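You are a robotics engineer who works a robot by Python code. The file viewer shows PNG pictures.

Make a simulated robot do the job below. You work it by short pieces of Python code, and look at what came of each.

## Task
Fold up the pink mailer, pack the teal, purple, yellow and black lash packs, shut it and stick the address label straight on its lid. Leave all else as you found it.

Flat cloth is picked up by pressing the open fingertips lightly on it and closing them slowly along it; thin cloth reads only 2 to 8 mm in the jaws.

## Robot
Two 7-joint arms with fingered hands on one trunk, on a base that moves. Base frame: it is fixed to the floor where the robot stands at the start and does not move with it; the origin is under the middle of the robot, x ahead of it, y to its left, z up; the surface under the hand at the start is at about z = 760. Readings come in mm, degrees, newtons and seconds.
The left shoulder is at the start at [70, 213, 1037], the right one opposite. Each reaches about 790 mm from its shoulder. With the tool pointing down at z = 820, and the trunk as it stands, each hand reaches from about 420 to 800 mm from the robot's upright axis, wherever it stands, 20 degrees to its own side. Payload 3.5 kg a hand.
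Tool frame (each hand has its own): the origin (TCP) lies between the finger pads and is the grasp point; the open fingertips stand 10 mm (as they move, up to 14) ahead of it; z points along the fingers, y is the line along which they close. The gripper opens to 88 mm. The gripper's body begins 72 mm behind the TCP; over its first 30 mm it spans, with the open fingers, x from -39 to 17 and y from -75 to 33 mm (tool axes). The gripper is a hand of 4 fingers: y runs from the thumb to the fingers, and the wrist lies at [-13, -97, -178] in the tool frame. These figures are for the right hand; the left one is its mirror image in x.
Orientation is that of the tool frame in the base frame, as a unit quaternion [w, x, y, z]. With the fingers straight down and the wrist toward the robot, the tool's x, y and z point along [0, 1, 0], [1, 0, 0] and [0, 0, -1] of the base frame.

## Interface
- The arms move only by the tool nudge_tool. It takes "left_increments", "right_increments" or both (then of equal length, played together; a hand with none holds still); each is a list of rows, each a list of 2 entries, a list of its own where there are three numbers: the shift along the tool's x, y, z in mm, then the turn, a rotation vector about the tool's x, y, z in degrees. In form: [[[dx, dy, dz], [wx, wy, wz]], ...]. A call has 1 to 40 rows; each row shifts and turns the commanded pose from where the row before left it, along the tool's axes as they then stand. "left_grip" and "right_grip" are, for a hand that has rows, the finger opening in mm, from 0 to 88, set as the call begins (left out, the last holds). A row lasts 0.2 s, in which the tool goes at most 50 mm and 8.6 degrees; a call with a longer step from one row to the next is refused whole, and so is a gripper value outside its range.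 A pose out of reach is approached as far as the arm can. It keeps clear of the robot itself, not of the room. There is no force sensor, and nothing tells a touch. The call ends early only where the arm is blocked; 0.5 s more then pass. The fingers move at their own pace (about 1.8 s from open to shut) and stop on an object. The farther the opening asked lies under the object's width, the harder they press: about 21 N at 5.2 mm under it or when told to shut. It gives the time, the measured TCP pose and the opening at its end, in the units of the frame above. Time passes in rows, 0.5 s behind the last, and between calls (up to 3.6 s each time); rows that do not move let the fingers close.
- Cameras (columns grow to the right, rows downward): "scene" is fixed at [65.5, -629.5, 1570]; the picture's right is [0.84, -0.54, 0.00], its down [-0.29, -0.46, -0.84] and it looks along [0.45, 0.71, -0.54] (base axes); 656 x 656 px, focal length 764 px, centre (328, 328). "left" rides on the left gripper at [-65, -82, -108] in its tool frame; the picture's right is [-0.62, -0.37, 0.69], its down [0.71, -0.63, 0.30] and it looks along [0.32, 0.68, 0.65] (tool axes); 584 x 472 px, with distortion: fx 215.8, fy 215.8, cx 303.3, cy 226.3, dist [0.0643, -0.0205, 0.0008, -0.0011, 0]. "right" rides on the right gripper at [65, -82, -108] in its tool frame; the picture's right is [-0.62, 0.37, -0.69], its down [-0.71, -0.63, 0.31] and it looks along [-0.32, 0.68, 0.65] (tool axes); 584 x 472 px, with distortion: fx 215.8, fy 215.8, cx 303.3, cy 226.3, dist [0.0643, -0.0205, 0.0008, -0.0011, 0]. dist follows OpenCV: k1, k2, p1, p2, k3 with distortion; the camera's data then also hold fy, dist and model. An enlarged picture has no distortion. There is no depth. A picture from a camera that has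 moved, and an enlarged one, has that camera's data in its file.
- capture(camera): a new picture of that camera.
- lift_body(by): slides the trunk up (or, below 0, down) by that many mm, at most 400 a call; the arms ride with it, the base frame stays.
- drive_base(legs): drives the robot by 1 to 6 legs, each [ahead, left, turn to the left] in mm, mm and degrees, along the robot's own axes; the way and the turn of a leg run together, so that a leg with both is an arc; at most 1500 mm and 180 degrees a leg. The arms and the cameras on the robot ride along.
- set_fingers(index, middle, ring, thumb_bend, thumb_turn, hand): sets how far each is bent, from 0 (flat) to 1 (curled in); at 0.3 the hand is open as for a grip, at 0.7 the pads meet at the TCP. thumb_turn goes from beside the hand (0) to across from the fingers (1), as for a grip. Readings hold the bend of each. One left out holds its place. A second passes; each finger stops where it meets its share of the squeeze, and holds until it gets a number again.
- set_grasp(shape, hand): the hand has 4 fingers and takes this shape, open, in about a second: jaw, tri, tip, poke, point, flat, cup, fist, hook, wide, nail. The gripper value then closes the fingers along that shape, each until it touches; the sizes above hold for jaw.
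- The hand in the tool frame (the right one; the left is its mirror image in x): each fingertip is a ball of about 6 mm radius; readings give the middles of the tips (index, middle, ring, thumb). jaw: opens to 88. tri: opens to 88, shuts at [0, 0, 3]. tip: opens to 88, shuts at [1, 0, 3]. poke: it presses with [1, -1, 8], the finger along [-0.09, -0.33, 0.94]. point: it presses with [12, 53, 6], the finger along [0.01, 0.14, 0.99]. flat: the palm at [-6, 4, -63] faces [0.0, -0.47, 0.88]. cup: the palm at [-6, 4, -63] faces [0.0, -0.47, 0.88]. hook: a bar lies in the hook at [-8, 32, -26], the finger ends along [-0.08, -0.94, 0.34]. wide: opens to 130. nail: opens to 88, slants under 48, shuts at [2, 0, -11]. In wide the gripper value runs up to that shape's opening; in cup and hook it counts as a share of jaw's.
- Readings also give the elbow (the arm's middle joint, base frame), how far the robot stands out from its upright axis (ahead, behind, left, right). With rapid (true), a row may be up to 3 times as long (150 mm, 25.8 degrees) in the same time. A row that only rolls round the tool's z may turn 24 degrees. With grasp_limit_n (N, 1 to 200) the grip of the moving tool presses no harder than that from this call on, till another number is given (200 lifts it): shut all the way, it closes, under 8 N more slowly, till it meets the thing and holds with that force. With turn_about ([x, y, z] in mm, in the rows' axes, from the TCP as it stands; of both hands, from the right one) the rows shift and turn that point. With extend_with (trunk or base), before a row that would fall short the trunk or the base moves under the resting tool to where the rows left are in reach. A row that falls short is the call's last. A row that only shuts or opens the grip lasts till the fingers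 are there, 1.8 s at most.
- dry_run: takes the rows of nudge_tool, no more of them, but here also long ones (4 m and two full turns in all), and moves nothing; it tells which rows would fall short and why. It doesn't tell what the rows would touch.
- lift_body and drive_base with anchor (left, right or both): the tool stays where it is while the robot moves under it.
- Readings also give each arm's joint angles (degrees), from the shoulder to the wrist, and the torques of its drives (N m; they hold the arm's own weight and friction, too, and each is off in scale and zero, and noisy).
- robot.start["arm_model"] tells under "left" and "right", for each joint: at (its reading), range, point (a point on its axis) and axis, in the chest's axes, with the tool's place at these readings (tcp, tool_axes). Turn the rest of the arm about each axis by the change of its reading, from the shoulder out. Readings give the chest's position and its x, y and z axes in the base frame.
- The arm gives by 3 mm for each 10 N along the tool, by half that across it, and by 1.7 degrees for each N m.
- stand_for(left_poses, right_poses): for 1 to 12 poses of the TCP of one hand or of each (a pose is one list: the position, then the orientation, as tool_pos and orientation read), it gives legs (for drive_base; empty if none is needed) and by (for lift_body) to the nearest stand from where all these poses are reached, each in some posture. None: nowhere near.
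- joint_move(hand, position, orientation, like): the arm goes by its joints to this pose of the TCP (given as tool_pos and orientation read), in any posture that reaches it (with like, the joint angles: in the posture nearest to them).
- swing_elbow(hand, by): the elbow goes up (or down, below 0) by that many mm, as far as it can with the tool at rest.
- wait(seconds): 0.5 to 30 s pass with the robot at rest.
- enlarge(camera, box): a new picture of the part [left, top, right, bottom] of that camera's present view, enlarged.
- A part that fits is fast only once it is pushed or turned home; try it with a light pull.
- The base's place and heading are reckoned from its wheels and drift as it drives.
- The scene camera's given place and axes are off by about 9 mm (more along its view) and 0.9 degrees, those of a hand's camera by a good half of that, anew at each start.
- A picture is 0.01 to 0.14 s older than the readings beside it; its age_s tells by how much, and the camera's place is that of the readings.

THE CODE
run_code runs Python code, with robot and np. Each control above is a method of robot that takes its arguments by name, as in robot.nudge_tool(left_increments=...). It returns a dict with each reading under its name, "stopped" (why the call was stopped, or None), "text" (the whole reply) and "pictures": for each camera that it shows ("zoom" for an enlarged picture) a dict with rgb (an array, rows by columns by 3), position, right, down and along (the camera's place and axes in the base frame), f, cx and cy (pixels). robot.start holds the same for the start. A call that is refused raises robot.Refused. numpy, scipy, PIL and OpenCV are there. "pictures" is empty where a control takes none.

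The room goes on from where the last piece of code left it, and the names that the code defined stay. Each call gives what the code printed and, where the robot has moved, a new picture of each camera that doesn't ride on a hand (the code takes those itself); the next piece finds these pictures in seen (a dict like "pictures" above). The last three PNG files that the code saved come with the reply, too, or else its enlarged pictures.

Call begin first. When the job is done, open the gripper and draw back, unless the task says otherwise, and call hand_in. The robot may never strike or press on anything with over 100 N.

Request:
begin()

```text
The code runs in /workdir/runs/start0.
t: 0.0
left_tool_pos: [375.3, 391.2, 1052.4]
left_orientation: [-0.001, 0.707, 0.708, -0.001]
left_grip_width: 87.5
left_shape: jaw
left_bend: [0.3, 0.3, 0.3, 0.3, 0.97]
left_fingertips: [[-5.2, 49.2, 1.5], [9.2, 50.0, 2.9], [23.5, 49.7, -0.1], [-0.2, -50.5, 0.7]]
left_joint angles: [169.8, -9.4, -65.0, 118.8, -54.6, -29.1, -19.2]
left_joint torques: [5.21, -3.26, -2.15, -4.44, -0.27, 0.48, 0.04]
left_elbow: [136.2, 190.0, 1325.1]
right_tool_pos: [562.2, 10.5, 1031.7]
right_orientation: [0.0, 0.707, 0.707, -0.001]
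right_grip_width: 87.9
right_shape: jaw
right_bend: [0.3, 0.3, 0.3, 0.3, 0.97]
right_fingertips: [[4.7, 48.9, 1.7], [-8.8, 50.6, 2.5], [-22.9, 50.0, 0.4], [0.1, -49.5, 0.9]]
right_joint angles: [148.3, -6.6, 44.9, 78.8, 46.0, -29.2, -1.6]
right_joint torques: [16.86, 5.16, 2.31, -5.78, 0.1, 0.37, 0.11]
right_elbow: [239.8, -156.8, 1275.1]
trunk travel left (down, up): [-600.0, 240.0]
robot x, y, heading: [-0.5, 2.1, -0.1]
stands out: [626.0, 265.0, 448.0, 271.0]
chest position: [2.4, 1.3, 1035.9]
chest axes: [[1.0, 0.0, -0.0025], [0.0, 1.0, -0.0011], [0.0025, 0.0011, 1.0]]
at 0 s; pictures: scene
```

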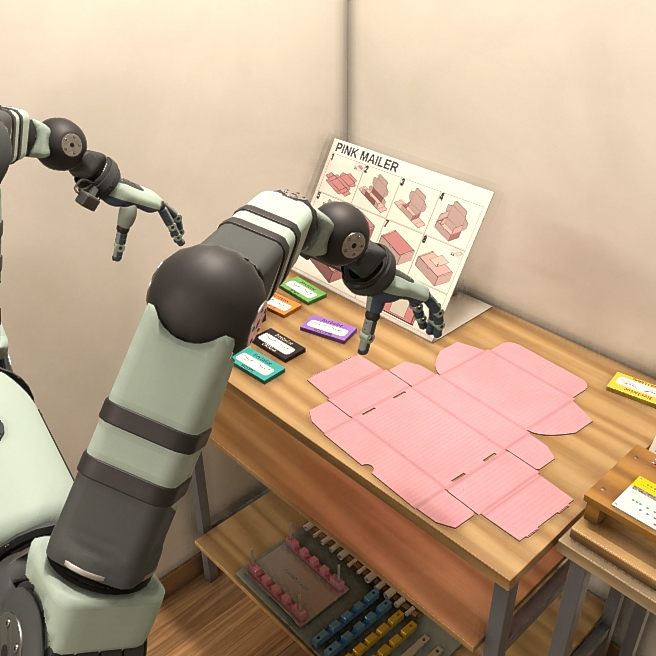

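```python
from PIL import Image
import os, json
print(os.getcwd())
print(robot.start.keys())
print(robot.start['arm_model'])
def save(p,name,scale=1):
    im=Image.fromarray(np.asarray(p['rgb']).astype(np.uint8))
    if scale!=1: im=im.resize((int(im.width*scale),int(im.height*scale)),Image.LANCZOS)
    im.save(name)
r=robot.capture(camera='left'); pl=r['pictures']['left']; save(pl,'l.png',1.7)
r=robot.capture(camera='right'); pr=r['pictures']['right']; save(pr,'r.png',1.7)
print({k:v for k,v in pr.items() if k!='rgb'})
r=robot.enlarge(camera='scene',box=[290,120,510,340]); save(r['pictures']['zoom'],'z.png')
print({k:v for k,v in r['pictures']['zoom'].items() if k!='rgb'}, r['pictures']['zoom']['rgb'].shape)
print(r['text'])
```

```text
/workdir/runs/start0
dict_keys(['stopped', 'text', 't', 'left_tool_pos', 'left_orientation', 'left_grip_width', 'left_shape', 'left_bend', 'left_fingertips', 'left_joint angles', 'left_joint torques', 'left_elbow', 'right_tool_pos', 'right_orientation', 'right_grip_width', 'right_shape', 'right_bend', 'right_fingertips', 'right_joint angles', 'right_joint torques', 'right_elbow', 'trunk travel left (down, up)', 'robot x, y, heading', 'stands out', 'chest position', 'chest axes', 'pictures', 'arm_model'])
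{'left': {'at': [169.82, -9.43, -65.04, 118.83, -54.63, -29.06, -19.21], 'range': [[-66.0, 170.0], [-23.0, 147.0], [-147.0, 147.0], [2.0, 144.0], [-84.0, 84.0], [-115.0, 115.0], [-172.0, 172.0]], 'point': [[67.4, 144.3, 0.5], [67.4, 211.8, 0.6], [82.7, 197.2, 86.5], [131.0, 189.0, 289.3], [208.8, 388.5, 225.4], [273.5, 400.1, 195.2], [306.7, 400.1, 151.4]], 'axis': [[0.0, -1.0, -0.0011], [-0.9847, -0.0002, 0.1744], [-0.172, 0.1649, -0.9712], [-0.8806, 0.416, 0.2267], [0.3636, 0.2867, 0.8864], [0.262, -0.9445, 0.198], [-0.6049, -0.0009, 0.7963]], 'slides': [False, False, False, False, False, False, False], 'tcp': [371.0, 387.7, 17.7], 'tool_axes': [[0.0, 1.0, 0.0011], [1.0, 0.0, 0.0038], [0.0038, 0.0011, -1.0]]}, 'right': {'at': [148.34, -6.58, 44.93, 78.8, 46.04, -29.16, -1.55], 'range': [[-66.0, 170.0], [-23.0, 147.0], [-147.0, 147.0], [2.0, 144.0], [-84.0, 84.0], [-115.0, 115.0], [-172.0, 172.0]], 'point': [[67.4, -146.5, 0.2], [67.5, -214.0, 0.1], [113.4, -203.9, 75.1], [236.9, -160.1, 237.3], [392.9, -3.3, 205.0], [459.1, -4.3, 176.0], [492.4, -4.2, 132.2]], 'axis': [[0.0, -1.0, -0.0011], [0.8525, 0.0006, -0.5228], [0.5193, 0.1137, 0.847], [-0.6445, 0.703, 0.3008], [-0.4005, 0.0248, -0.916], [-0.0215, -0.9996, -0.0176], [0.6049, 0.001, -0.7963]], 'slides': [False, False, False, False, False, False, False], 'tcp': [556.7, 8.6, -1.4], 'tool_axes': [[-0.0001, 1.0, 0.0012], [1.0, 0.0001, 0.0038], [0.0038, 0.0012, -1.0]]}}
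{'position': array([ 479.1,   73.9, 1141.9]), 'right': array([ 0.369 , -0.6206,  0.6919]), 'down': array([-0.6296, -0.7145, -0.3051]), 'along': array([ 0.6837, -0.3231, -0.6543]), 'f': 215.8, 'cx': 303.3, 'cy': 226.3, 'fy': 215.8, 'dist': array([ 0.0643, -0.0205,  0.0008, -0.0011,  0.    ]), 'model': 'radial', 'age_s': 0.028}
{'position': array([  65.5, -629.5, 1570. ]), 'right': array([ 0.8448, -0.535 ,  0.    ]), 'down': array([-0.2898, -0.4576, -0.8406]), 'along': array([ 0.4498,  0.7101, -0.5417]), 'f': 2278.4, 'cx': 113.3, 'cy': 620.2, 'age_s': 0.089} (656, 656, 3)
2.98 times; it has an f, cx and cy of its own
at 0 s; pictures: l.png, r.png, z.png
```

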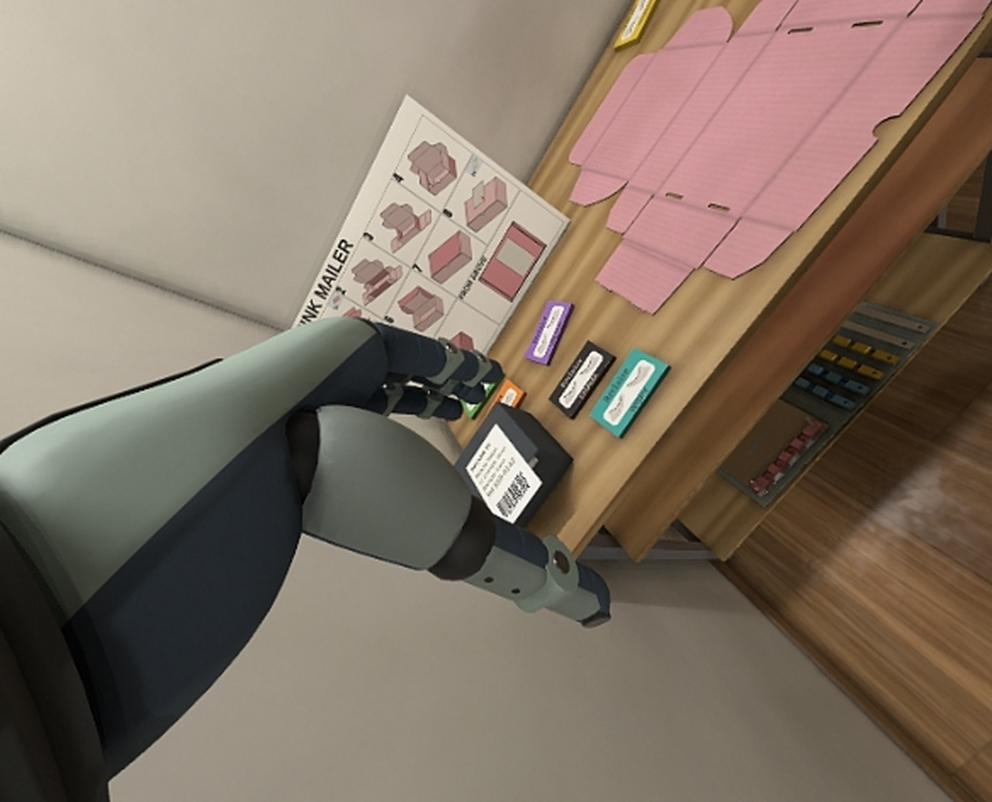

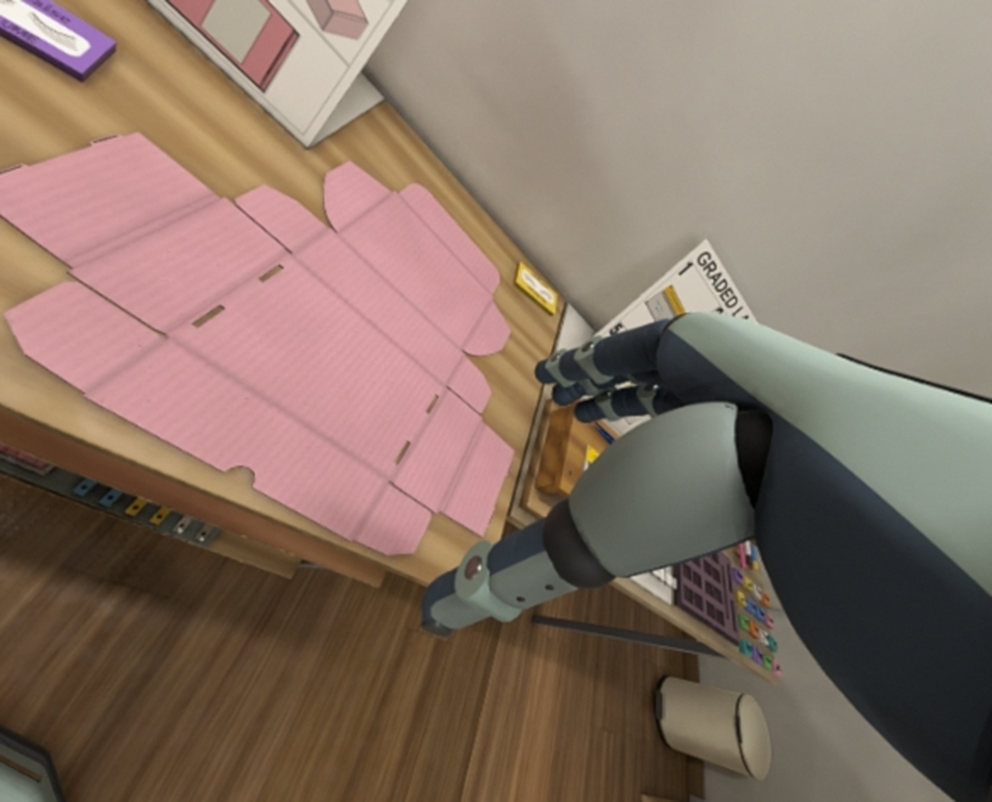

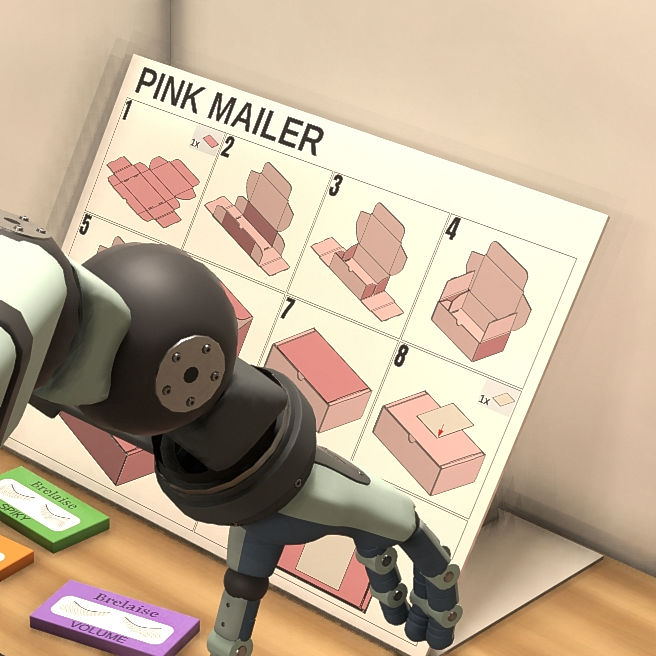

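```python
lib = r'''
import numpy as np, cv2
from PIL import Image, ImageDraw
from scipy.spatial.transform import Rotation as Rot, Slerp
np.set_printoptions(precision=1,suppress=True,linewidth=150)
S={'r':None}
def A(*a): return np.array(a,float)
def unit(v): v=np.array(v,float); return v/np.linalg.norm(v)
def q2R(q): return Rot.from_quat([q[1],q[2],q[3],q[0]]).as_matrix()
def R2q(R):
    q=Rot.from_matrix(R).as_quat(); return [float(q[3]),float(q[0]),float(q[1]),float(q[2])]
def rx(d): return Rot.from_euler('x',d,degrees=True).as_matrix()
def ry(d): return Rot.from_euler('y',d,degrees=True).as_matrix()
def rz(d): return Rot.from_euler('z',d,degrees=True).as_matrix()
R0=np.array([[0,1,0],[1,0,0],[0,0,-1.]])
def upd(r):
    if 'left_tool_pos' in r: S['r']=r
    return r
def pose(h):
    r=S['r']; return np.array(r[h+'_tool_pos'],float), q2R(r[h+'_orientation'])
def save(p,name,scale=1):
    im=Image.fromarray(np.asarray(p['rgb']).astype(np.uint8))
    if scale!=1: im=im.resize((int(im.width*scale),int(im.height*scale)),Image.LANCZOS)
    im.save(name)
def cap(c):
    r=robot.capture(camera=c); return r['pictures'][c]
def zoom(c,box,name=None,scale=1):
    r=robot.enlarge(camera=c,box=[int(b) for b in box]); p=r['pictures']['zoom']
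    if name: save(p,name,scale)
    return p
def ray(p,u,v):
    if 'dist' in p and p.get('dist') is not None:
        K=np.array([[p['f'],0,p['cx']],[0,p.get('fy',p['f']),p['cy']],[0,0,1.]])
        x,y=cv2.undistortPoints(np.array([[[u,v]]],float),K,np.array(p['dist'],float))[0,0]
    else: x,y=(u-p['cx'])/p['f'],(v-p['cy'])/p['f']
    return unit(x*np.array(p['right'])+y*np.array(p['down'])+np.array(p['along']))
def onz(p,u,v,z):
    d=ray(p,u,v); o=np.array(p['position']); return o+d*(z-o[2])/d[2]
def onplane(p,u,v,P0,n):
    d=ray(p,u,v); o=np.array(p['position']); n=np.array(n,float); return o+d*((np.array(P0)-o)@n)/(d@n)
def proj(p,P):
    P=np.asarray(P,float); d=P-np.array(p['position'])
    x=d@np.array(p['right']); y=d@np.array(p['down']); z=d@np.array(p['along'])
    z=np.where(z<1,1,z)
    x=x/z; y=y/z
    if 'dist' in p and p.get('dist') is not None:
        k1,k2,p1,p2,k3=p['dist']; r2=np.minimum(x*x+y*y,4.2); f=1+k1*r2+k2*r2*r2+k3*r2**3
        x,y=x*f+2*p1*x*y+p2*(r2+2*x*x), y*f+p1*(r2+2*y*y)+2*p2*x*y
    return np.stack([p['cx']+p['f']*x,p['cy']+p.get('fy',p['f'])*y],-1)
def tri(*obs):
    M=np.zeros((3,3));b=np.zeros(3);L=[]
    for p,u,v in obs:
        d=ray(p,u,v);o=np.array(p['position']);Q=np.eye(3)-np.outer(d,d);M+=Q;b+=Q@o;L.append((Q,o))
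    X=np.linalg.solve(M,b); return X,[round(float(np.linalg.norm(Q@(X-o))),1) for Q,o in L]
def ortho(p,z,xr,yr,s=2,name=None,grid=50):
    # picture: up=+x, left=+y
    xs=np.arange(xr[1],xr[0],-1/s); ys=np.arange(yr[1],yr[0],-1/s)
    X,Y=np.meshgrid(xs,ys,indexing='ij'); uv=proj(p,np.stack([X,Y,np.full_like(X,z)],-1)).astype(np.float32)
    im=cv2.remap(np.asarray(p['rgb']).astype(np.uint8),uv[...,0],uv[...,1],cv2.INTER_CUBIC)
    I=Image.fromarray(im)
    if grid:
        D=ImageDraw.Draw(I,'RGBA')
        for x in range(int(np.ceil(xr[0]/grid)*grid),int(xr[1])+1,grid):
            D.line([(0,(xr[1]-x)*s),(I.width,(xr[1]-x)*s)],fill=(0,0,255,70)); D.text((2,(xr[1]-x)*s),str(x),fill=(0,0,255,255))
        for y in range(int(np.ceil(yr[0]/grid)*grid),int(yr[1])+1,grid):
            D.line([((yr[1]-y)*s,0),((yr[1]-y)*s,I.height)],fill=(0,0,255,70)); D.text(((yr[1]-y)*s+2,2),str(y),fill=(0,0,255,255))
    if name: I.save(name)
    return I
def rows_between(P0,Ra,P1,Rb,n):
    rv=Rot.from_matrix(Ra.T@Rb).as_rotvec(); rows=[]; R=Ra.copy(); dR=Rot.from_rotvec(rv/n).as_matrix()
    for i in range(n):
        rows.append([[float(x) for x in R.T@((P1-P0)/n)],[float(x) for x in np.degrees(rv/n)]]); R=R@dR
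    return rows
def nsteps(P0,Ra,P1,Rb,step,ang):
    a=np.degrees(np.linalg.norm(Rot.from_matrix(Ra.T@Rb).as_rotvec()))
    return int(max(1,np.ceil(np.linalg.norm(P1-P0)/step),np.ceil(a/ang)))
def st(h=None):
    r=S['r']
    for k in ([h] if h else ['left','right']):
        P,R=pose(k); print(k,'P',P,'y',np.round(R[:,1],2).tolist(),'z',np.round(R[:,2],2).tolist(),'g',r[k+'_grip_width'],r[k+'_shape'],'j',np.round(r[k+'_joint angles']).astype(int).tolist(),'el',np.round(r[k+'_elbow']).astype(int).tolist())
    if r['stopped']: print('STOPPED',r['stopped'])
def tips(h):
    P,R=pose(h); return P+np.array(S['r'][h+'_fingertips'])@R.T
'''
open('/workdir/lib1.py','w').write(lib); exec(lib)
upd(robot.start)
P,R=pose('right')
rows=rows_between(P,R,A(420,-300,1080),R,10)
print(robot.dry_run(right_increments=rows)['text'])
r=upd(robot.nudge_tool(right_increments=rows)); print(r['text']); print(r['pictures'].keys())
zoom('scene',[270,120,510,360],'z.png',1.5)
```

```text
every row is in reach
right fingertips at the last pose, as now bent (base frame): [[468.0, -296.0, 1079.0], [469.0, -310.0, 1078.0], [469.0, -324.0, 1081.0], [369.0, -301.0, 1080.0]]
t: 3.2
left_tool_pos: [376.8, 388.5, 1051.9]
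left_orientation: [-0.002, 0.707, 0.708, -0.001]
left_grip_width: 87.5
left_shape: jaw
left_bend: [0.3, 0.3, 0.3, 0.3, 0.97]
left_fingertips: [[-5.2, 49.2, 1.5], [9.2, 50.0, 2.9], [23.5, 49.7, -0.1], [-0.2, -50.5, 0.7]]
left_joint angles: [169.8, -9.4, -65.0, 118.6, -54.6, -29.2, -19.0]
left_joint torques: [5.45, -3.54, -2.17, -4.38, -0.28, 0.48, 0.03]
left_elbow: [135.9, 191.7, 1324.1]
right_tool_pos: [419.3, -303.4, 1081.5]
right_orientation: [-0.001, 0.707, 0.707, -0.001]
right_grip_width: 87.9
right_shape: jaw
right_bend: [0.3, 0.3, 0.3, 0.3, 0.97]
right_fingertips: [[4.7, 48.9, 1.7], [-8.8, 50.6, 2.5], [-22.9, 50.0, 0.4], [0.1, -49.5, 0.9]]
right_joint angles: [170.9, 55.3, 52.4, 112.6, 81.3, -21.6, -39.1]
right_joint torques: [9.66, -8.55, 5.45, -4.15, -0.4, 0.23, 0.13]
right_elbow: [115.8, -443.0, 1218.8]
right joints allow a turn about the tool's z of: [0.0, -150.0]
trunk travel left (down, up): [-600.0, 240.0]
robot x, y, heading: [-0.5, 2.1, -0.1]
stands out: [484.0, 265.0, 447.0, 519.0]
chest position: [2.3, -0.3, 1035.7]
chest axes: [[1.0, 0.0, -0.0018], [0.0, 1.0, 0.0003], [0.0018, -0.0003, 1.0]]
dict_keys([])
at 3 s; pictures: scene, z.png
```

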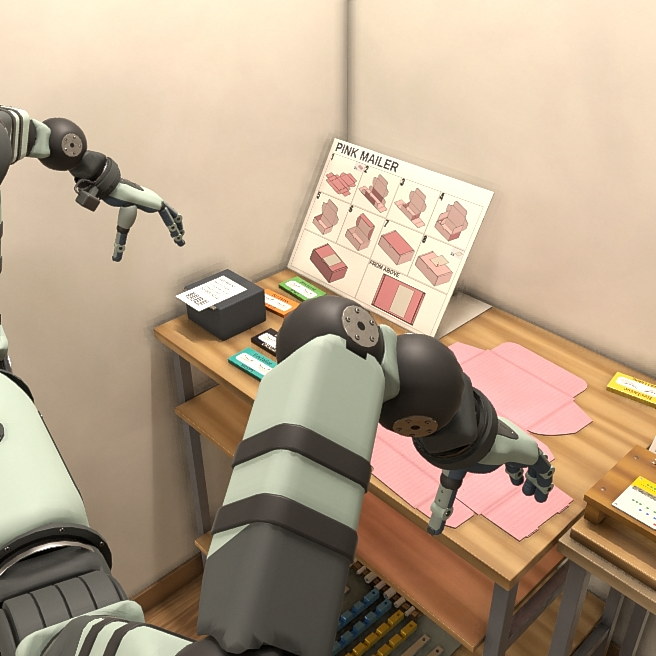

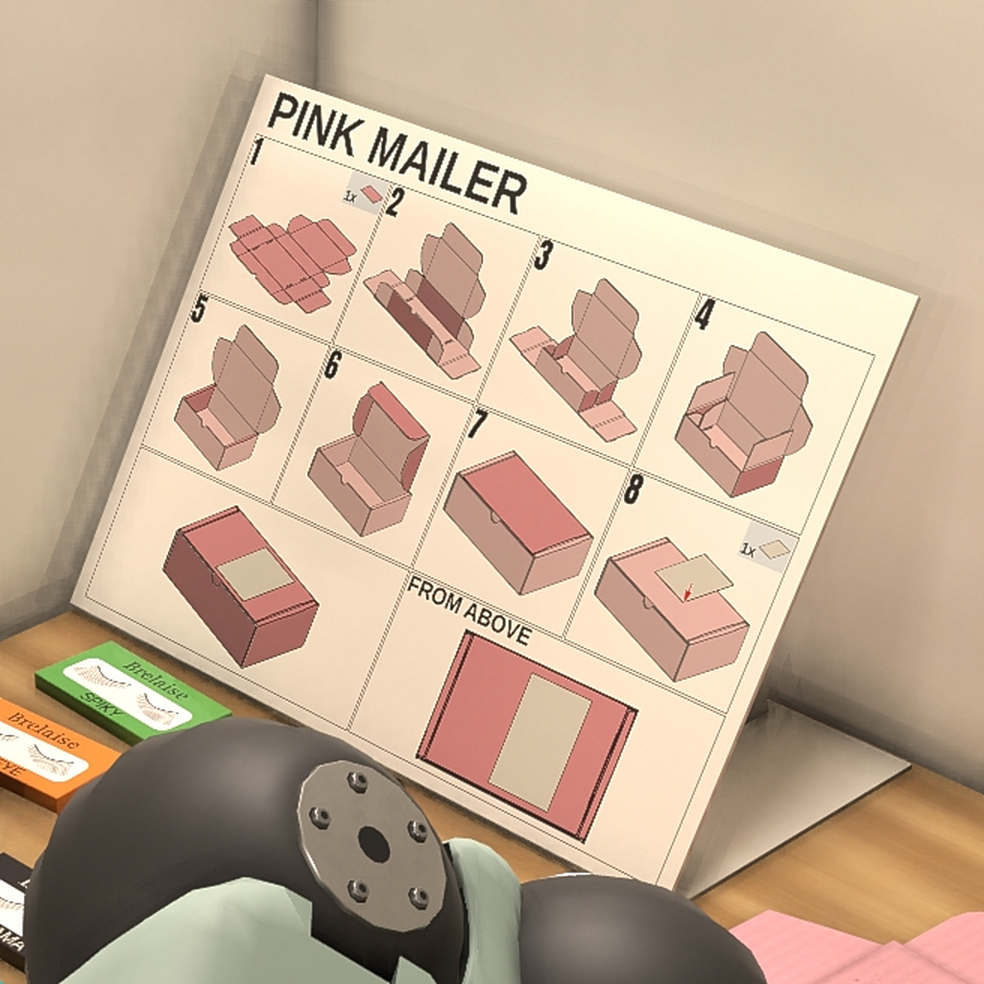

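```python
zoom('scene',[320,155,430,265],'z1.png',1.6)
zoom('scene',[375,175,485,285],'z2.png',1.6)
zoom('scene',[295,190,425,320],'z3.png',1.6)
```

```text
at 3 s; pictures: z1.png, z2.png, z3.png
```

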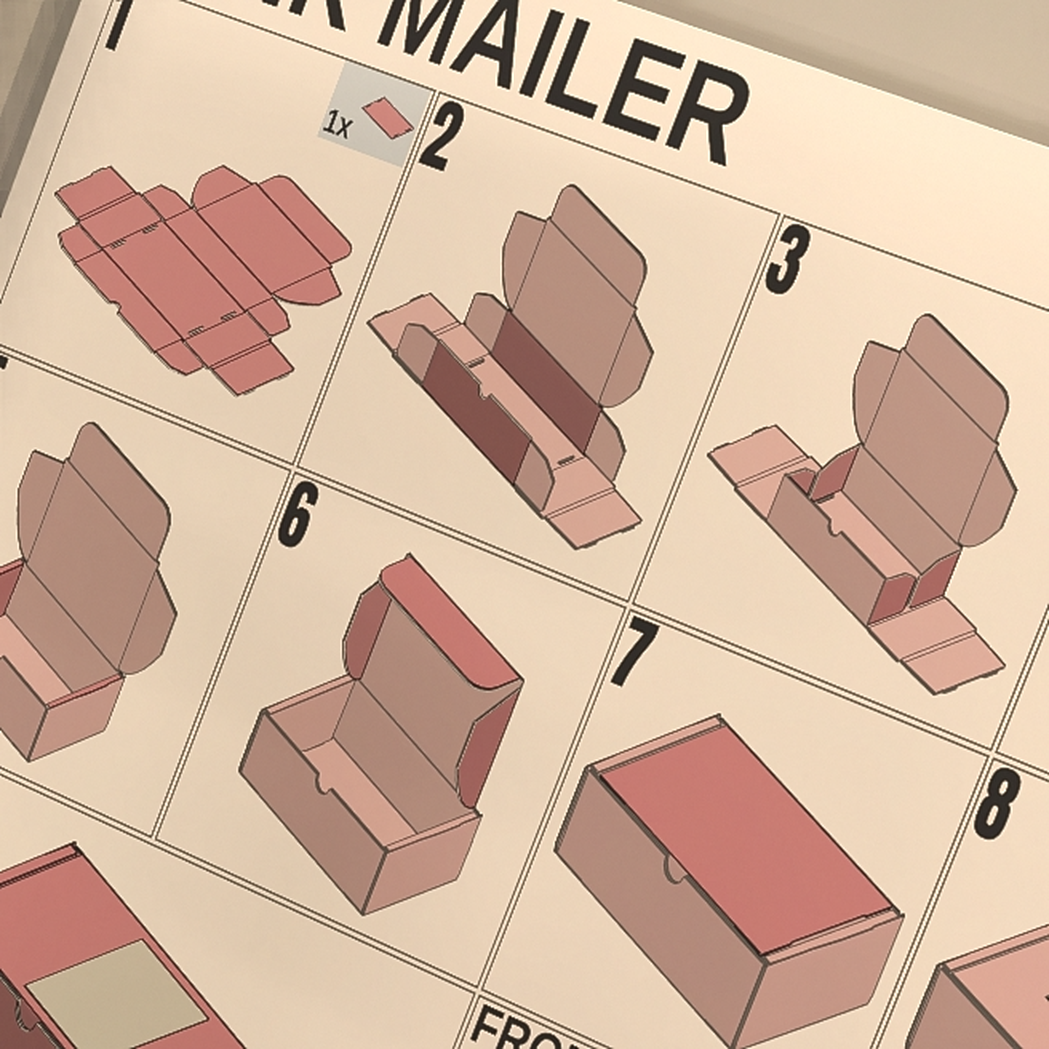

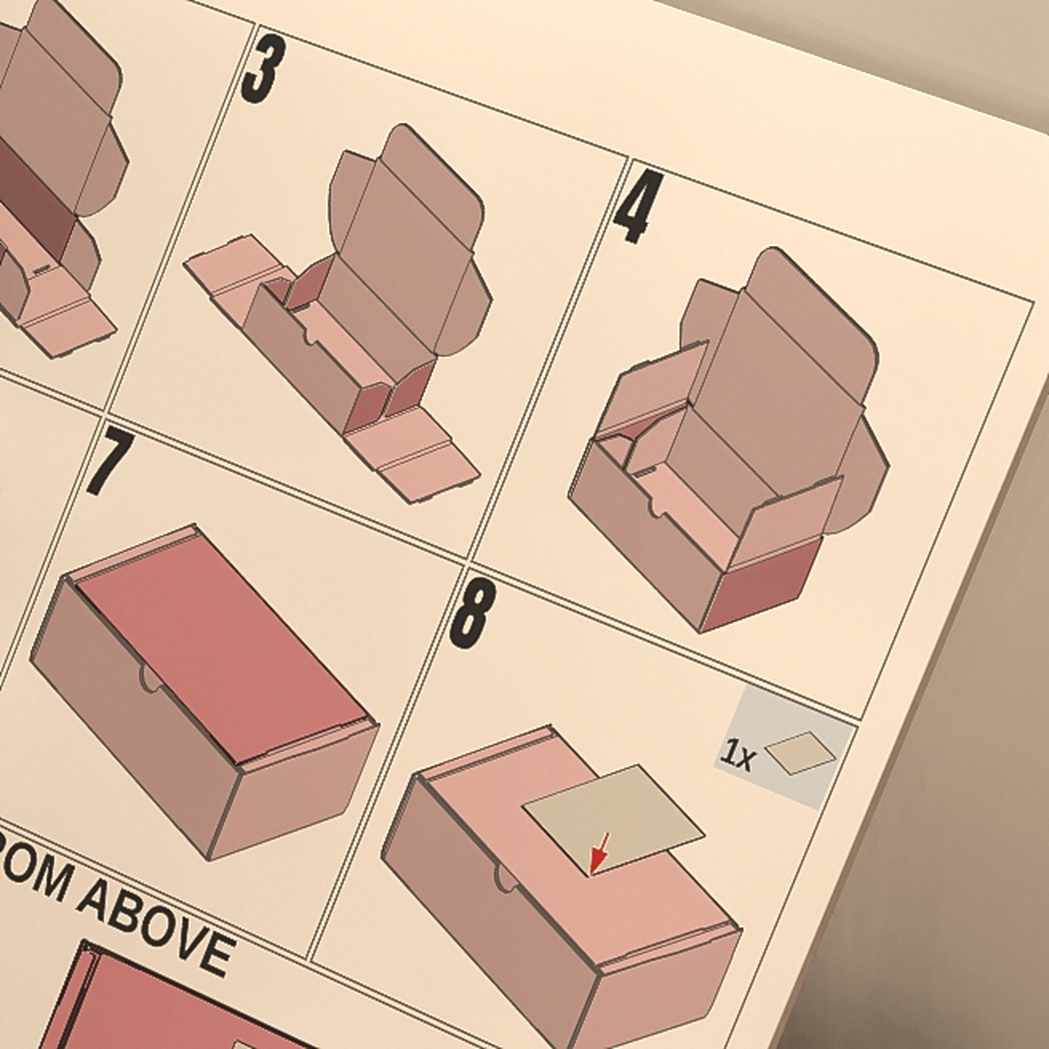

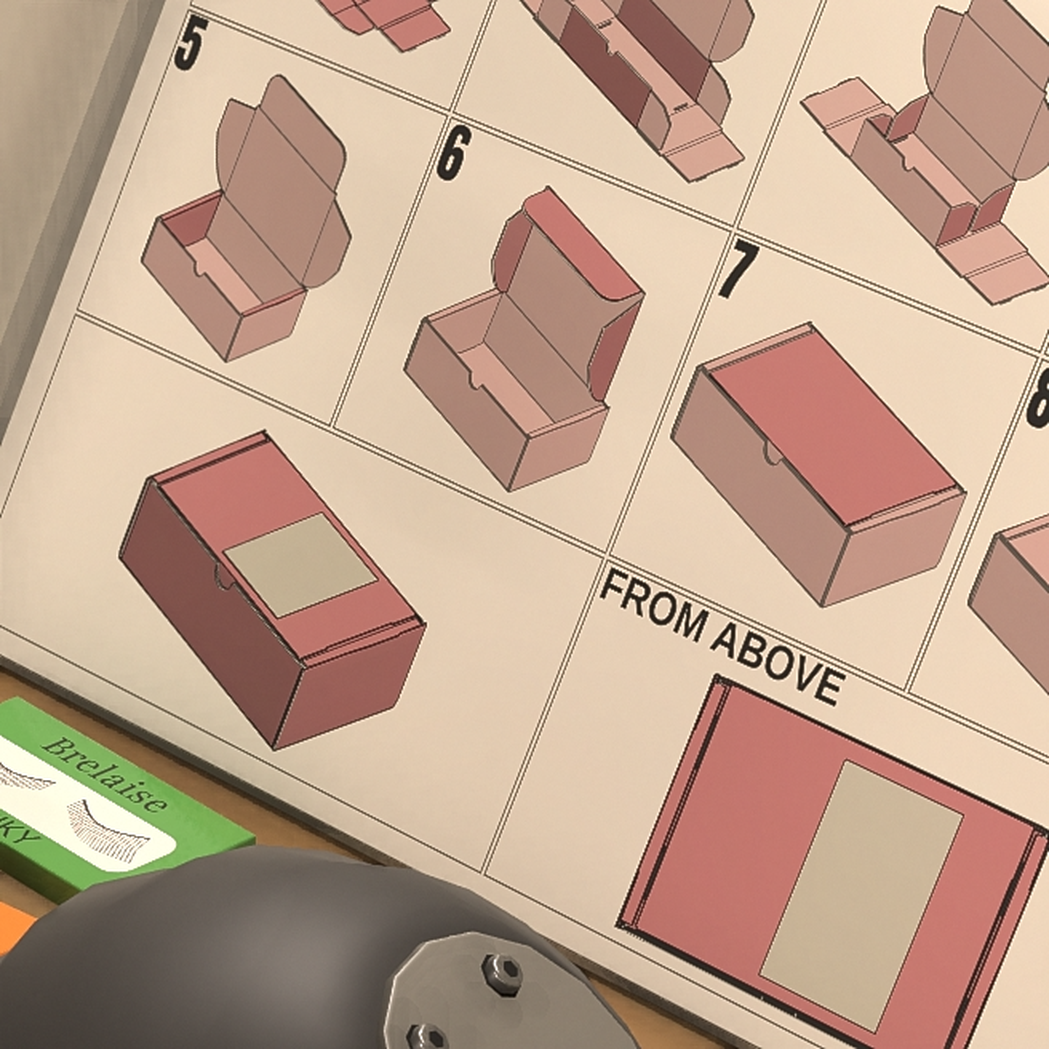

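```python
ps0=robot.start['pictures']['scene']
ortho(ps0,762,(380,1000),(-450,750),s=1.1,name='o1.png')
ortho(pr,762,(380,1000),(-450,450),s=1.4,name='o2.png')
ortho(pl,762,(380,1000),(-450,750),s=1.1,name='o3.png')
```

```text
at 3 s; pictures: o1.png, o2.png, o3.png
```

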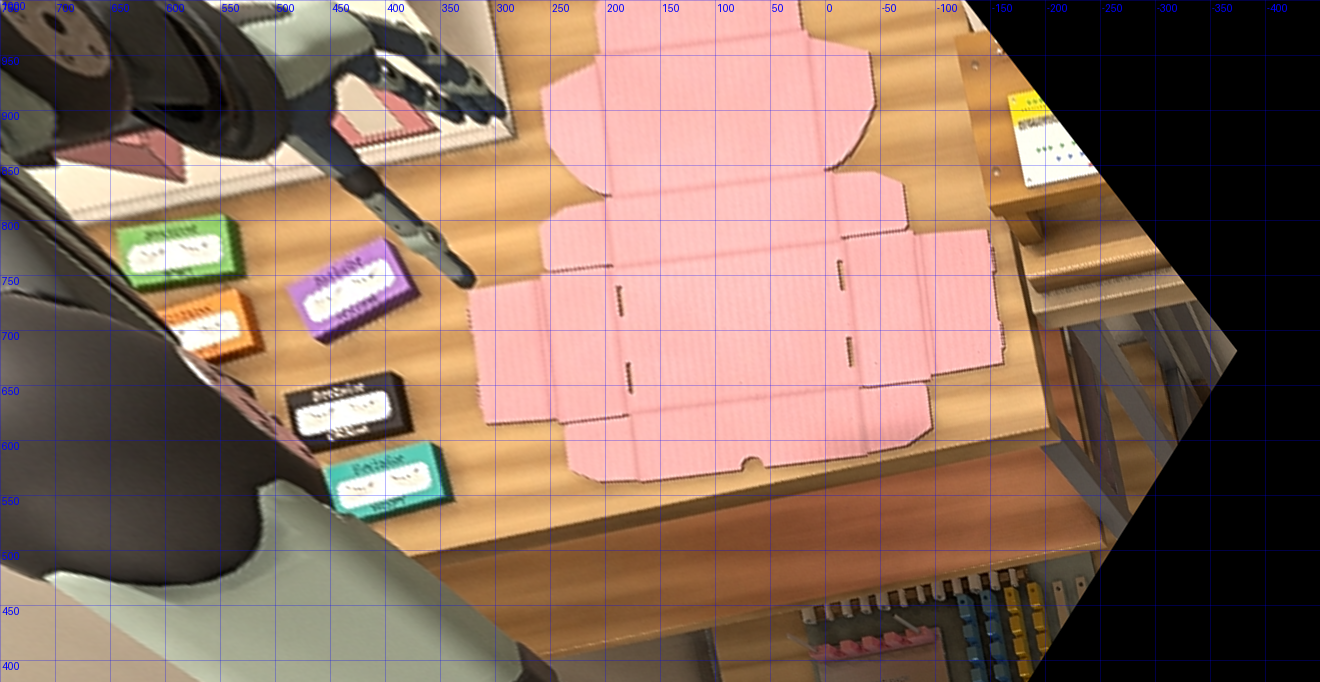

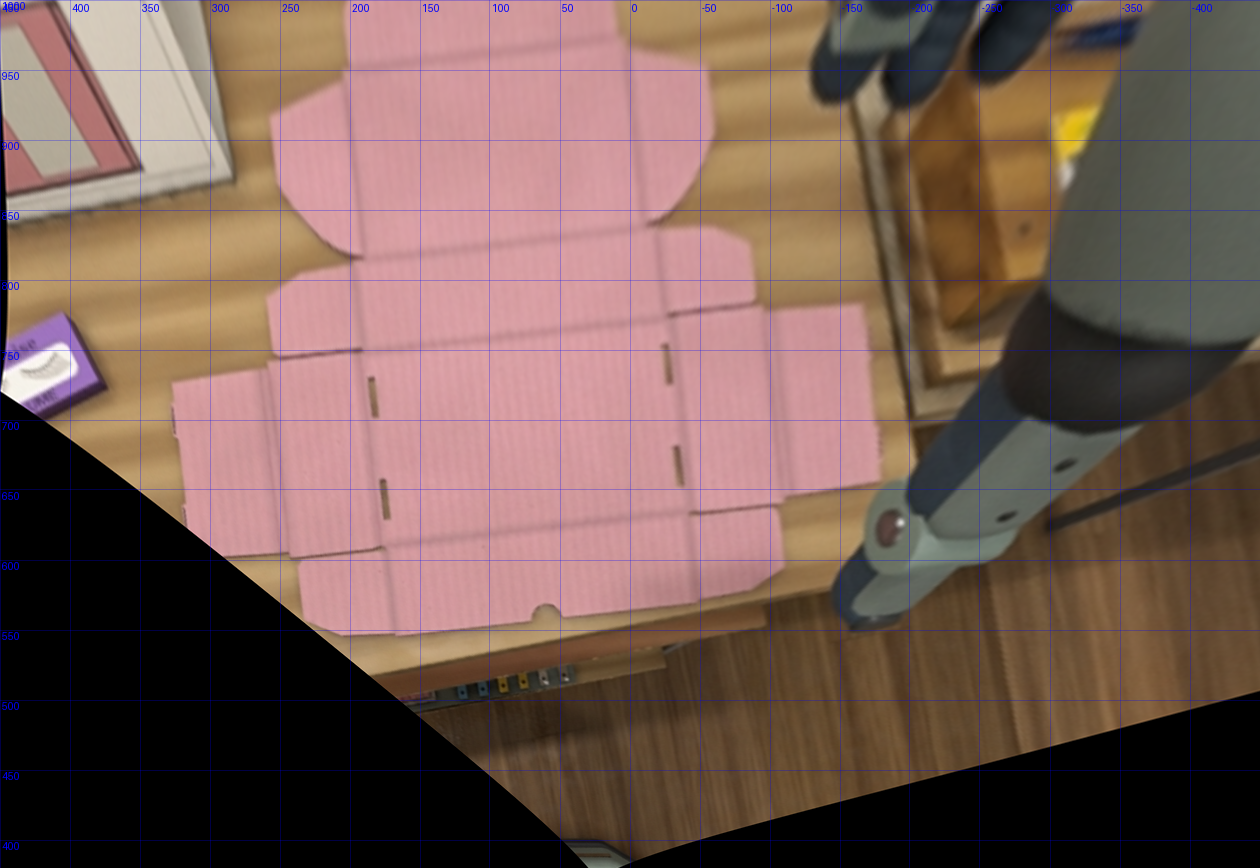

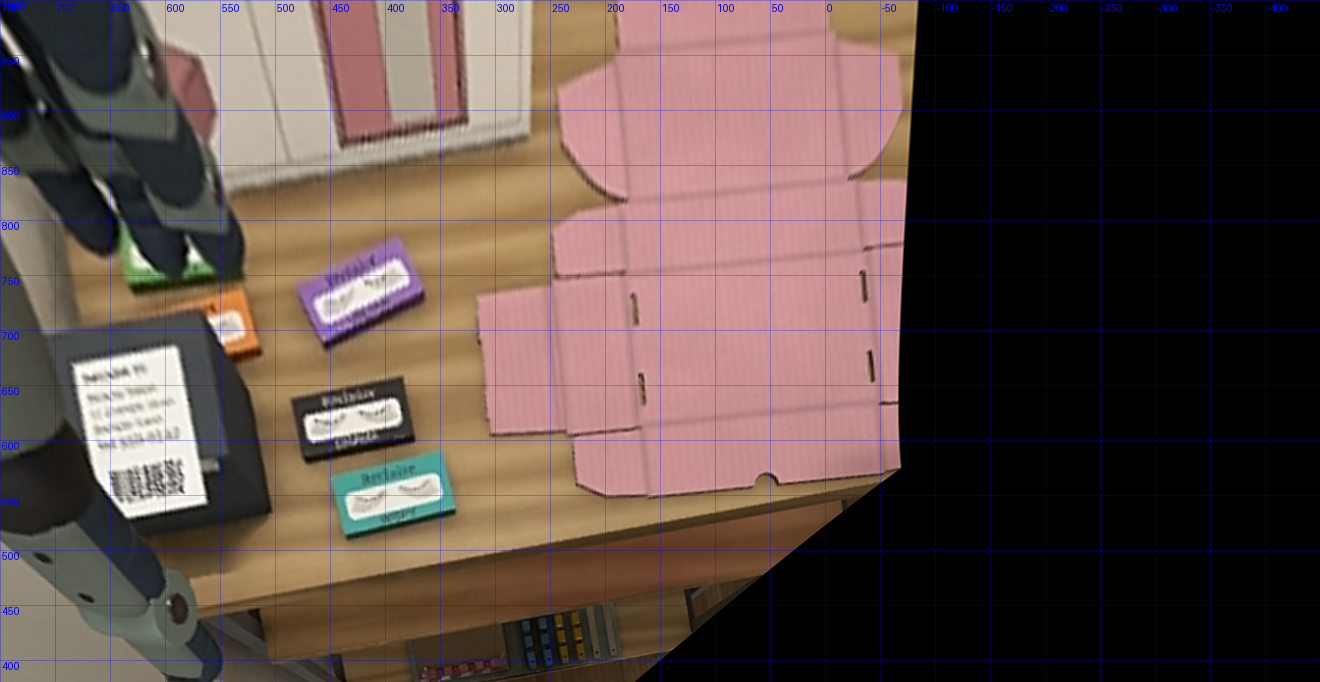

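```python
import time
lib=r'''
AM=robot.start['arm_model']
from scipy.optimize import least_squares
def fk_chest(h,q,full=False):
    m=AM[h]; R=np.eye(3); t=np.zeros(3); pts=[]; axs=[]
    for i in range(7):
        p=np.array(m['point'][i]); a=unit(m['axis'][i])
        pts.append(R@p+t); axs.append(R@a)
        th=np.radians(q[i]-m['at'][i]); K=np.array([[0,-a[2],a[1]],[a[2],0,-a[0]],[-a[1],a[0],0]])
        Ri=np.eye(3)+np.sin(th)*K+(1-np.cos(th))*K@K
        t=R@(p-Ri@p)+t; R=R@Ri
    P=R@np.array(m['tcp'])+t; RR=R@np.array(m['tool_axes']).T
    return (P,RR,np.array(pts),np.array(axs)) if full else (P,RR)
def chest():
    r=S['r']; return np.array(r['chest position'],float), np.array(r['chest axes'],float).T
def fk(h,q,ch=None,full=False):
    c,C=ch or chest(); P,R,pts,axs=fk_chest(h,q,True)
    return (C@P+c,C@R,pts@C.T+c,axs@C.T) if full else (C@P+c,C@R)
def ik(h,P,R,q0,ch=None,it=60,marg=2):
    lo,hi=np.array(AM[h]['range']).T; lo=lo+marg; hi=hi-marg; q=np.clip(np.array(q0,float),lo,hi)
    for k in range(it):
        p,r,pts,axs=fk(h,q,ch,True)
        e=np.r_[P-p,200*Rot.from_matrix(R@r.T).as_rotvec()]
        if np.linalg.norm(e)<0.3: break
        J=np.r_[np.cross(axs,p-pts).T,200*axs.T]
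        act=np.ones(7)
        for _ in range(3):
            Ja=J*act; dq=np.degrees(Ja.T@np.linalg.solve(Ja@Ja.T+100*np.eye(6),e))
            bad=((q<=lo+1e-6)&(dq<0))|((q>=hi-1e-6)&(dq>0))
            if not bad.any(): break
            act[bad]=0
        m=np.abs(dq).max()
        if m>20: dq*=20/m
        q=np.clip(q+dq,lo,hi)
    return q,float(np.linalg.norm(e))
def margin(h,q):
    lo,hi=np.array(AM[h]['range']).T; return float(np.minimum(q-lo,hi-q).min())
def iks(h,P,R,ch=None,n=25,seed=0):
    rng=np.random.default_rng(seed); lo,hi=np.array(AM[h]['range']).T; out=[]
    for i in range(n):
        q,e=ik(h,P,R,lo+(hi-lo)*(0.1+0.8*rng.random(7)),ch)
        if e<1: out.append((margin(h,q),q,fk(h,q,ch,True)[2][3]))
    out.sort(key=lambda t:-t[0]); return out
'''
open('/workdir/lib2.py','w').write(lib); exec(lib)
for h in ['left','right']:
    print(fk(h,S['r'][h+'_joint angles']),pose(h)[0])
for dz in [0,100,200]:
  for x in [450,560,680]:
    ch=(A(2,0,1036+dz),np.eye(3))
    o=iks('right',A(x,-80,790),R0,ch)
    print(dz,x,[(round(m),np.round(q).astype(int).tolist(),np.round(e).astype(int).tolist()) for m,q,e in o[:2]])
zoom('right',[0,60,320,340],'z1.png',1.6)
```

```text
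(array([ 373.7,  387.8, 1053.5]), array([[-0.,  1.,  0.],
       [ 1.,  0.,  0.],
       [ 0.,  0., -1.]])) [ 376.8  388.5 1051.9]
(array([ 417.7, -302.9, 1083.6]), array([[-0.,  1.,  0.],
       [ 1.,  0.,  0.],
       [ 0.,  0., -1.]])) [ 419.3 -303.4 1081.5]
0 450 [(18, [131, 4, 39, 126, 44, 23, 20], [306, -214, 1215]), (18, [133, 2, 38, 126, 41, 22, 21], [302, -207, 1220])]
0 560 [(28, [124, 5, 36, 100, 36, 11, 1], [327, -223, 1182]), (22, [127, -1, 28, 100, 28, 9, 6], [319, -196, 1196])]
0 680 [(30, [98, 7, 67, 52, 52, 8, -42], [364, -224, 1066]), (29, [94, 8, 76, 51, 55, 14, -48], [365, -229, 1053])]
100 450 [(17, [19, 22, 130, 118, -23, 89, -150], [178, -305, 876]), (16, [117, -7, 28, 117, 35, 34, 23], [341, -164, 1244])]
100 560 [(28, [84, 22, 76, 88, 56, 38, -31], [351, -300, 1101]), (28, [83, 23, 77, 88, 56, 38, -32], [350, -301, 1098])]
100 680 [(31, [69, 8, 113, 42, 44, 39, -86], [350, -229, 1040]), (31, [72, 8, 104, 41, 45, 34, -78], [354, -227, 1053])]
200 450 [(42, [49, 32, 95, 102, 39, 66, -58], [273, -346, 1065]), (42, [49, 32, 95, 102, 39, 66, -58], [272, -346, 1064])]
200 560 [(46, [55, 23, 98, 76, 35, 50, -70], [305, -302, 1080]), (46, [60, 23, 92, 76, 36, 48, -63], [315, -300, 1094])]
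200 680 [(9, [68, -14, -14, 11, 5, -22, 17], [326, -150, 1101]), (9, [68, -14, -16, 11, 3, -22, 20], [326, -151, 1101])]
at 3 s; pictures: z1.png
```

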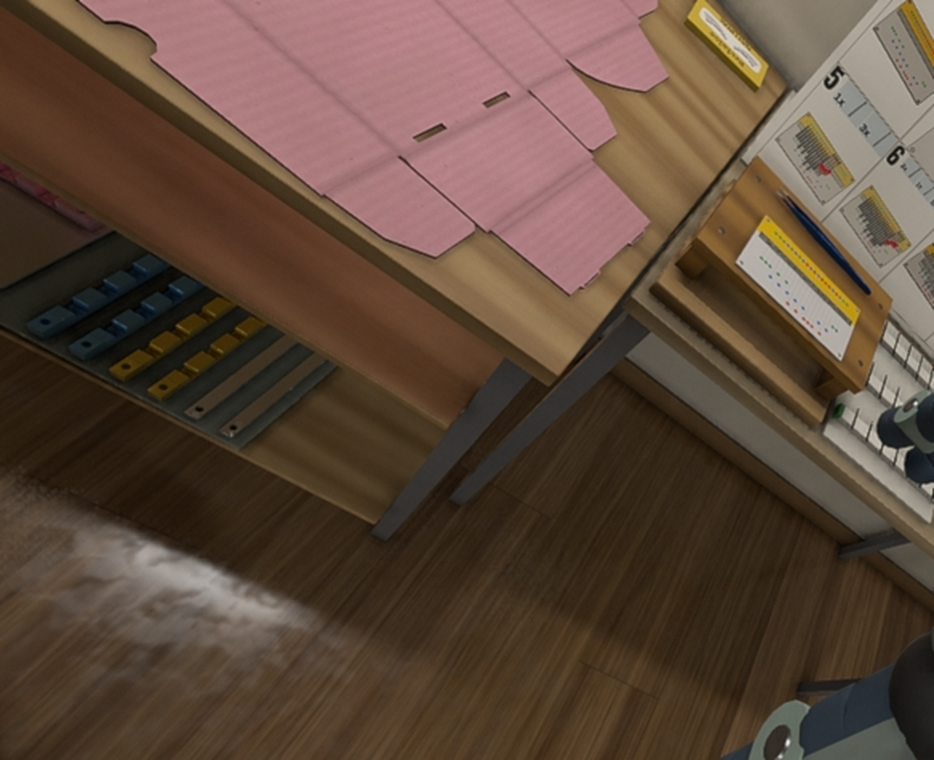

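```python
r=upd(robot.lift_body(by=170)); st()
r=upd(robot.drive_base(legs=[[160,5,6.5]])); print(r['text'])
```

```text
left P [ 377.1  388.3 1221.8] y [1.0, 0.0, -0.0] z [-0.0, 0.0, -1.0] g 87.5 jaw j [170, -9, -65, 118, -54, -30, -19] el [135, 188, 1491]
right P [ 420.7 -303.2 1250. ] y [1.0, 0.0, -0.0] z [-0.0, 0.0, -1.0] g 87.9 jaw j [170, 56, 54, 112, 82, -21, -40] el [121, -444, 1385]
t: 7.9
left_tool_pos: [493.0, 444.1, 1219.9]
left_orientation: [-0.002, 0.665, 0.747, -0.002]
left_grip_width: 87.5
left_shape: jaw
left_bend: [0.3, 0.3, 0.3, 0.3, 0.97]
left_fingertips: [[-5.2, 49.2, 1.5], [9.2, 50.0, 2.9], [23.5, 49.7, -0.1], [-0.2, -50.5, 0.7]]
left_joint angles: [170.0, -9.3, -64.6, 118.3, -54.4, -29.5, -18.7]
left_joint torques: [6.11, -3.97, -2.5, -4.09, -0.36, 0.36, 0.01]
left_elbow: [270.4, 219.4, 1493.3]
right_tool_pos: [613.5, -237.6, 1250.5]
right_orientation: [-0.002, 0.666, 0.746, -0.003]
right_grip_width: 87.9
right_shape: jaw
right_bend: [0.3, 0.3, 0.3, 0.3, 0.97]
right_fingertips: [[4.7, 48.9, 1.7], [-8.8, 50.6, 2.5], [-22.9, 50.0, 0.4], [0.1, -49.5, 0.9]]
right_joint angles: [169.7, 55.5, 54.1, 112.0, 82.5, -21.4, -39.6]
right_joint torques: [10.54, -7.46, 5.79, -3.77, -0.34, 0.15, 0.23]
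right_elbow: [327.7, -411.2, 1384.6]
trunk travel left (down, up): [-767.0, 73.0]
robot x, y, heading: [158.8, 15.3, 6.6]
stands out: [487.0, 265.0, 447.0, 519.0]
chest position: [163.8, 13.5, 1204.1]
chest axes: [[0.9935, 0.1136, -0.0037], [-0.1136, 0.9935, 0.0002], [0.0037, 0.0002, 1.0]]
at 8 s; pictures: scene
```

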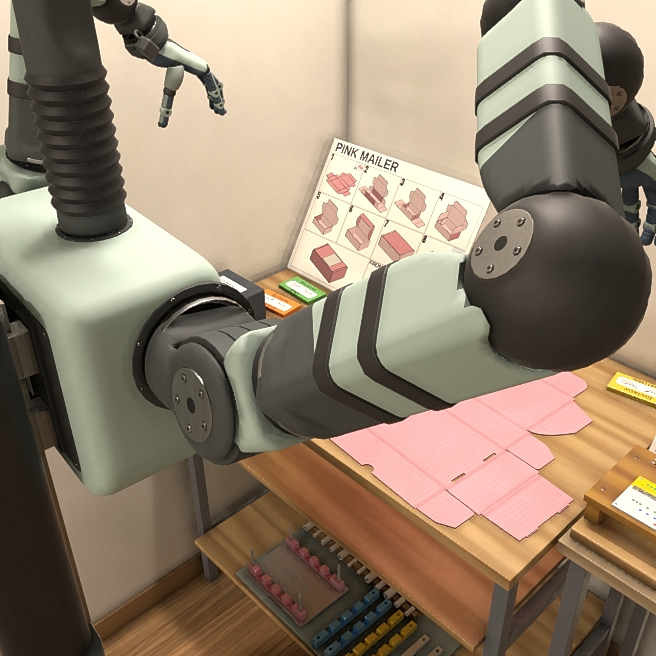

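```python
lib=r'''
def move(L=None,R=None,step=25,ang=6,lg=None,rg=None,hold=0,n=None,**kw):
    """L,R = (P,Rmat) targets in base frame (Rmat may be None); from measured pose"""
    T={}
    for h,t in (('left',L),('right',R)):
        if t is not None:
            P0,Ra=pose(h); T[h]=(P0,Ra,np.array(t[0],float) if t[0] is not None else P0,t[1] if t[1] is not None else Ra)
    n=n or max(nsteps(*t,step,ang) for t in T.values())
    rows={h:rows_between(*t,n)+[[[0,0,0],[0,0,0]]]*hold for h,t in T.items()}
    return play(rows,lg,rg,**kw)
def play(rows,lg=None,rg=None,**kw):
    N=len(next(iter(rows.values())))
    for i in range(0,N,40):
        a={h+'_increments':rr[i:i+40] for h,rr in rows.items()}
        if i==0:
            if lg is not None: a['left_grip']=lg
            if rg is not None: a['right_grip']=rg
        r=upd(robot.nudge_tool(**a,**kw))
        if r['stopped']:
            print('STOPPED:',r['stopped']); break
    ex=[l for l in r['text'].split('\n') if not any(l.startswith(k) for k in ('t:','left_','right_','trunk travel','robot x','stands out','chest ','left joints allow','right joints allow'))]
    if ex: print('NOTE',ex)
    return r
def jmove(h,P,R,like=None):
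    if like is None:
        o=iks(h,np.array(P,float),R); assert o,'no ik'
        like=o[0][1]
    r=upd(robot.joint_move(hand=h,position=[float(x) for x in P],orientation=R2q(R),like=[float(x) for x in like]))
    if r['stopped']: print('STOPPED',r['stopped'])
    return r
'''
open('/workdir/lib3.py','w').write(lib); exec(lib)
RH=rz(6.5)
for h,P,R in [('right',A(620,-60,930),rz(20)@RH@R0),('left',A(600,230,930),rz(-20)@RH@R0)]:
    o=iks(h,P,R); print([(round(m),np.round(q).astype(int).tolist(),np.round(e).astype(int).tolist()) for m,q,e in o[:4]])
    jmove(h,P,R,o[0][1])
st()
views=[]
def snap(h,name=None,scale=1.7):
    p=cap(h); p['hand']=h
    if h!='scene': p['tool']=pose(h)
    if name: save(p,name,scale)
    return p
views.append(snap('left','l.png')); views.append(snap('right','r.png'))
```

```text
[(18, [87, 47, 87, 126, 64, 36, -39], [498, -361, 1189]), (17, [96, 46, 75, 127, 57, 34, -37], [501, -356, 1220]), (17, [102, 44, 67, 127, 53, 33, -36], [502, -351, 1239]), (16, [124, 28, 35, 128, 27, 30, -28], [502, -290, 1335])]
[(20, [84, 55, 90, 124, 60, 32, -51], [369, 480, 1183]), (20, [96, 54, 74, 124, 52, 30, -49], [374, 477, 1217]), (19, [102, 53, 66, 125, 48, 29, -47], [376, 473, 1234]), (19, [75, 55, 101, 123, 65, 33, -53], [366, 479, 1160])]
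left P [600.3 229.8 929.7] y [0.97, -0.23, -0.0] z [-0.0, -0.0, -1.0] g 87.5 jaw j [85, 55, 88, 124, 59, 32, -50] el [368, 478, 1187]
right P [619.6 -59.2 931.4] y [0.89, 0.45, 0.0] z [0.0, 0.0, -1.0] g 87.6 jaw j [85, 48, 90, 126, 66, 36, -40] el [493, -359, 1184]
at 16 s; pictures: scene, l.png, r.png
```

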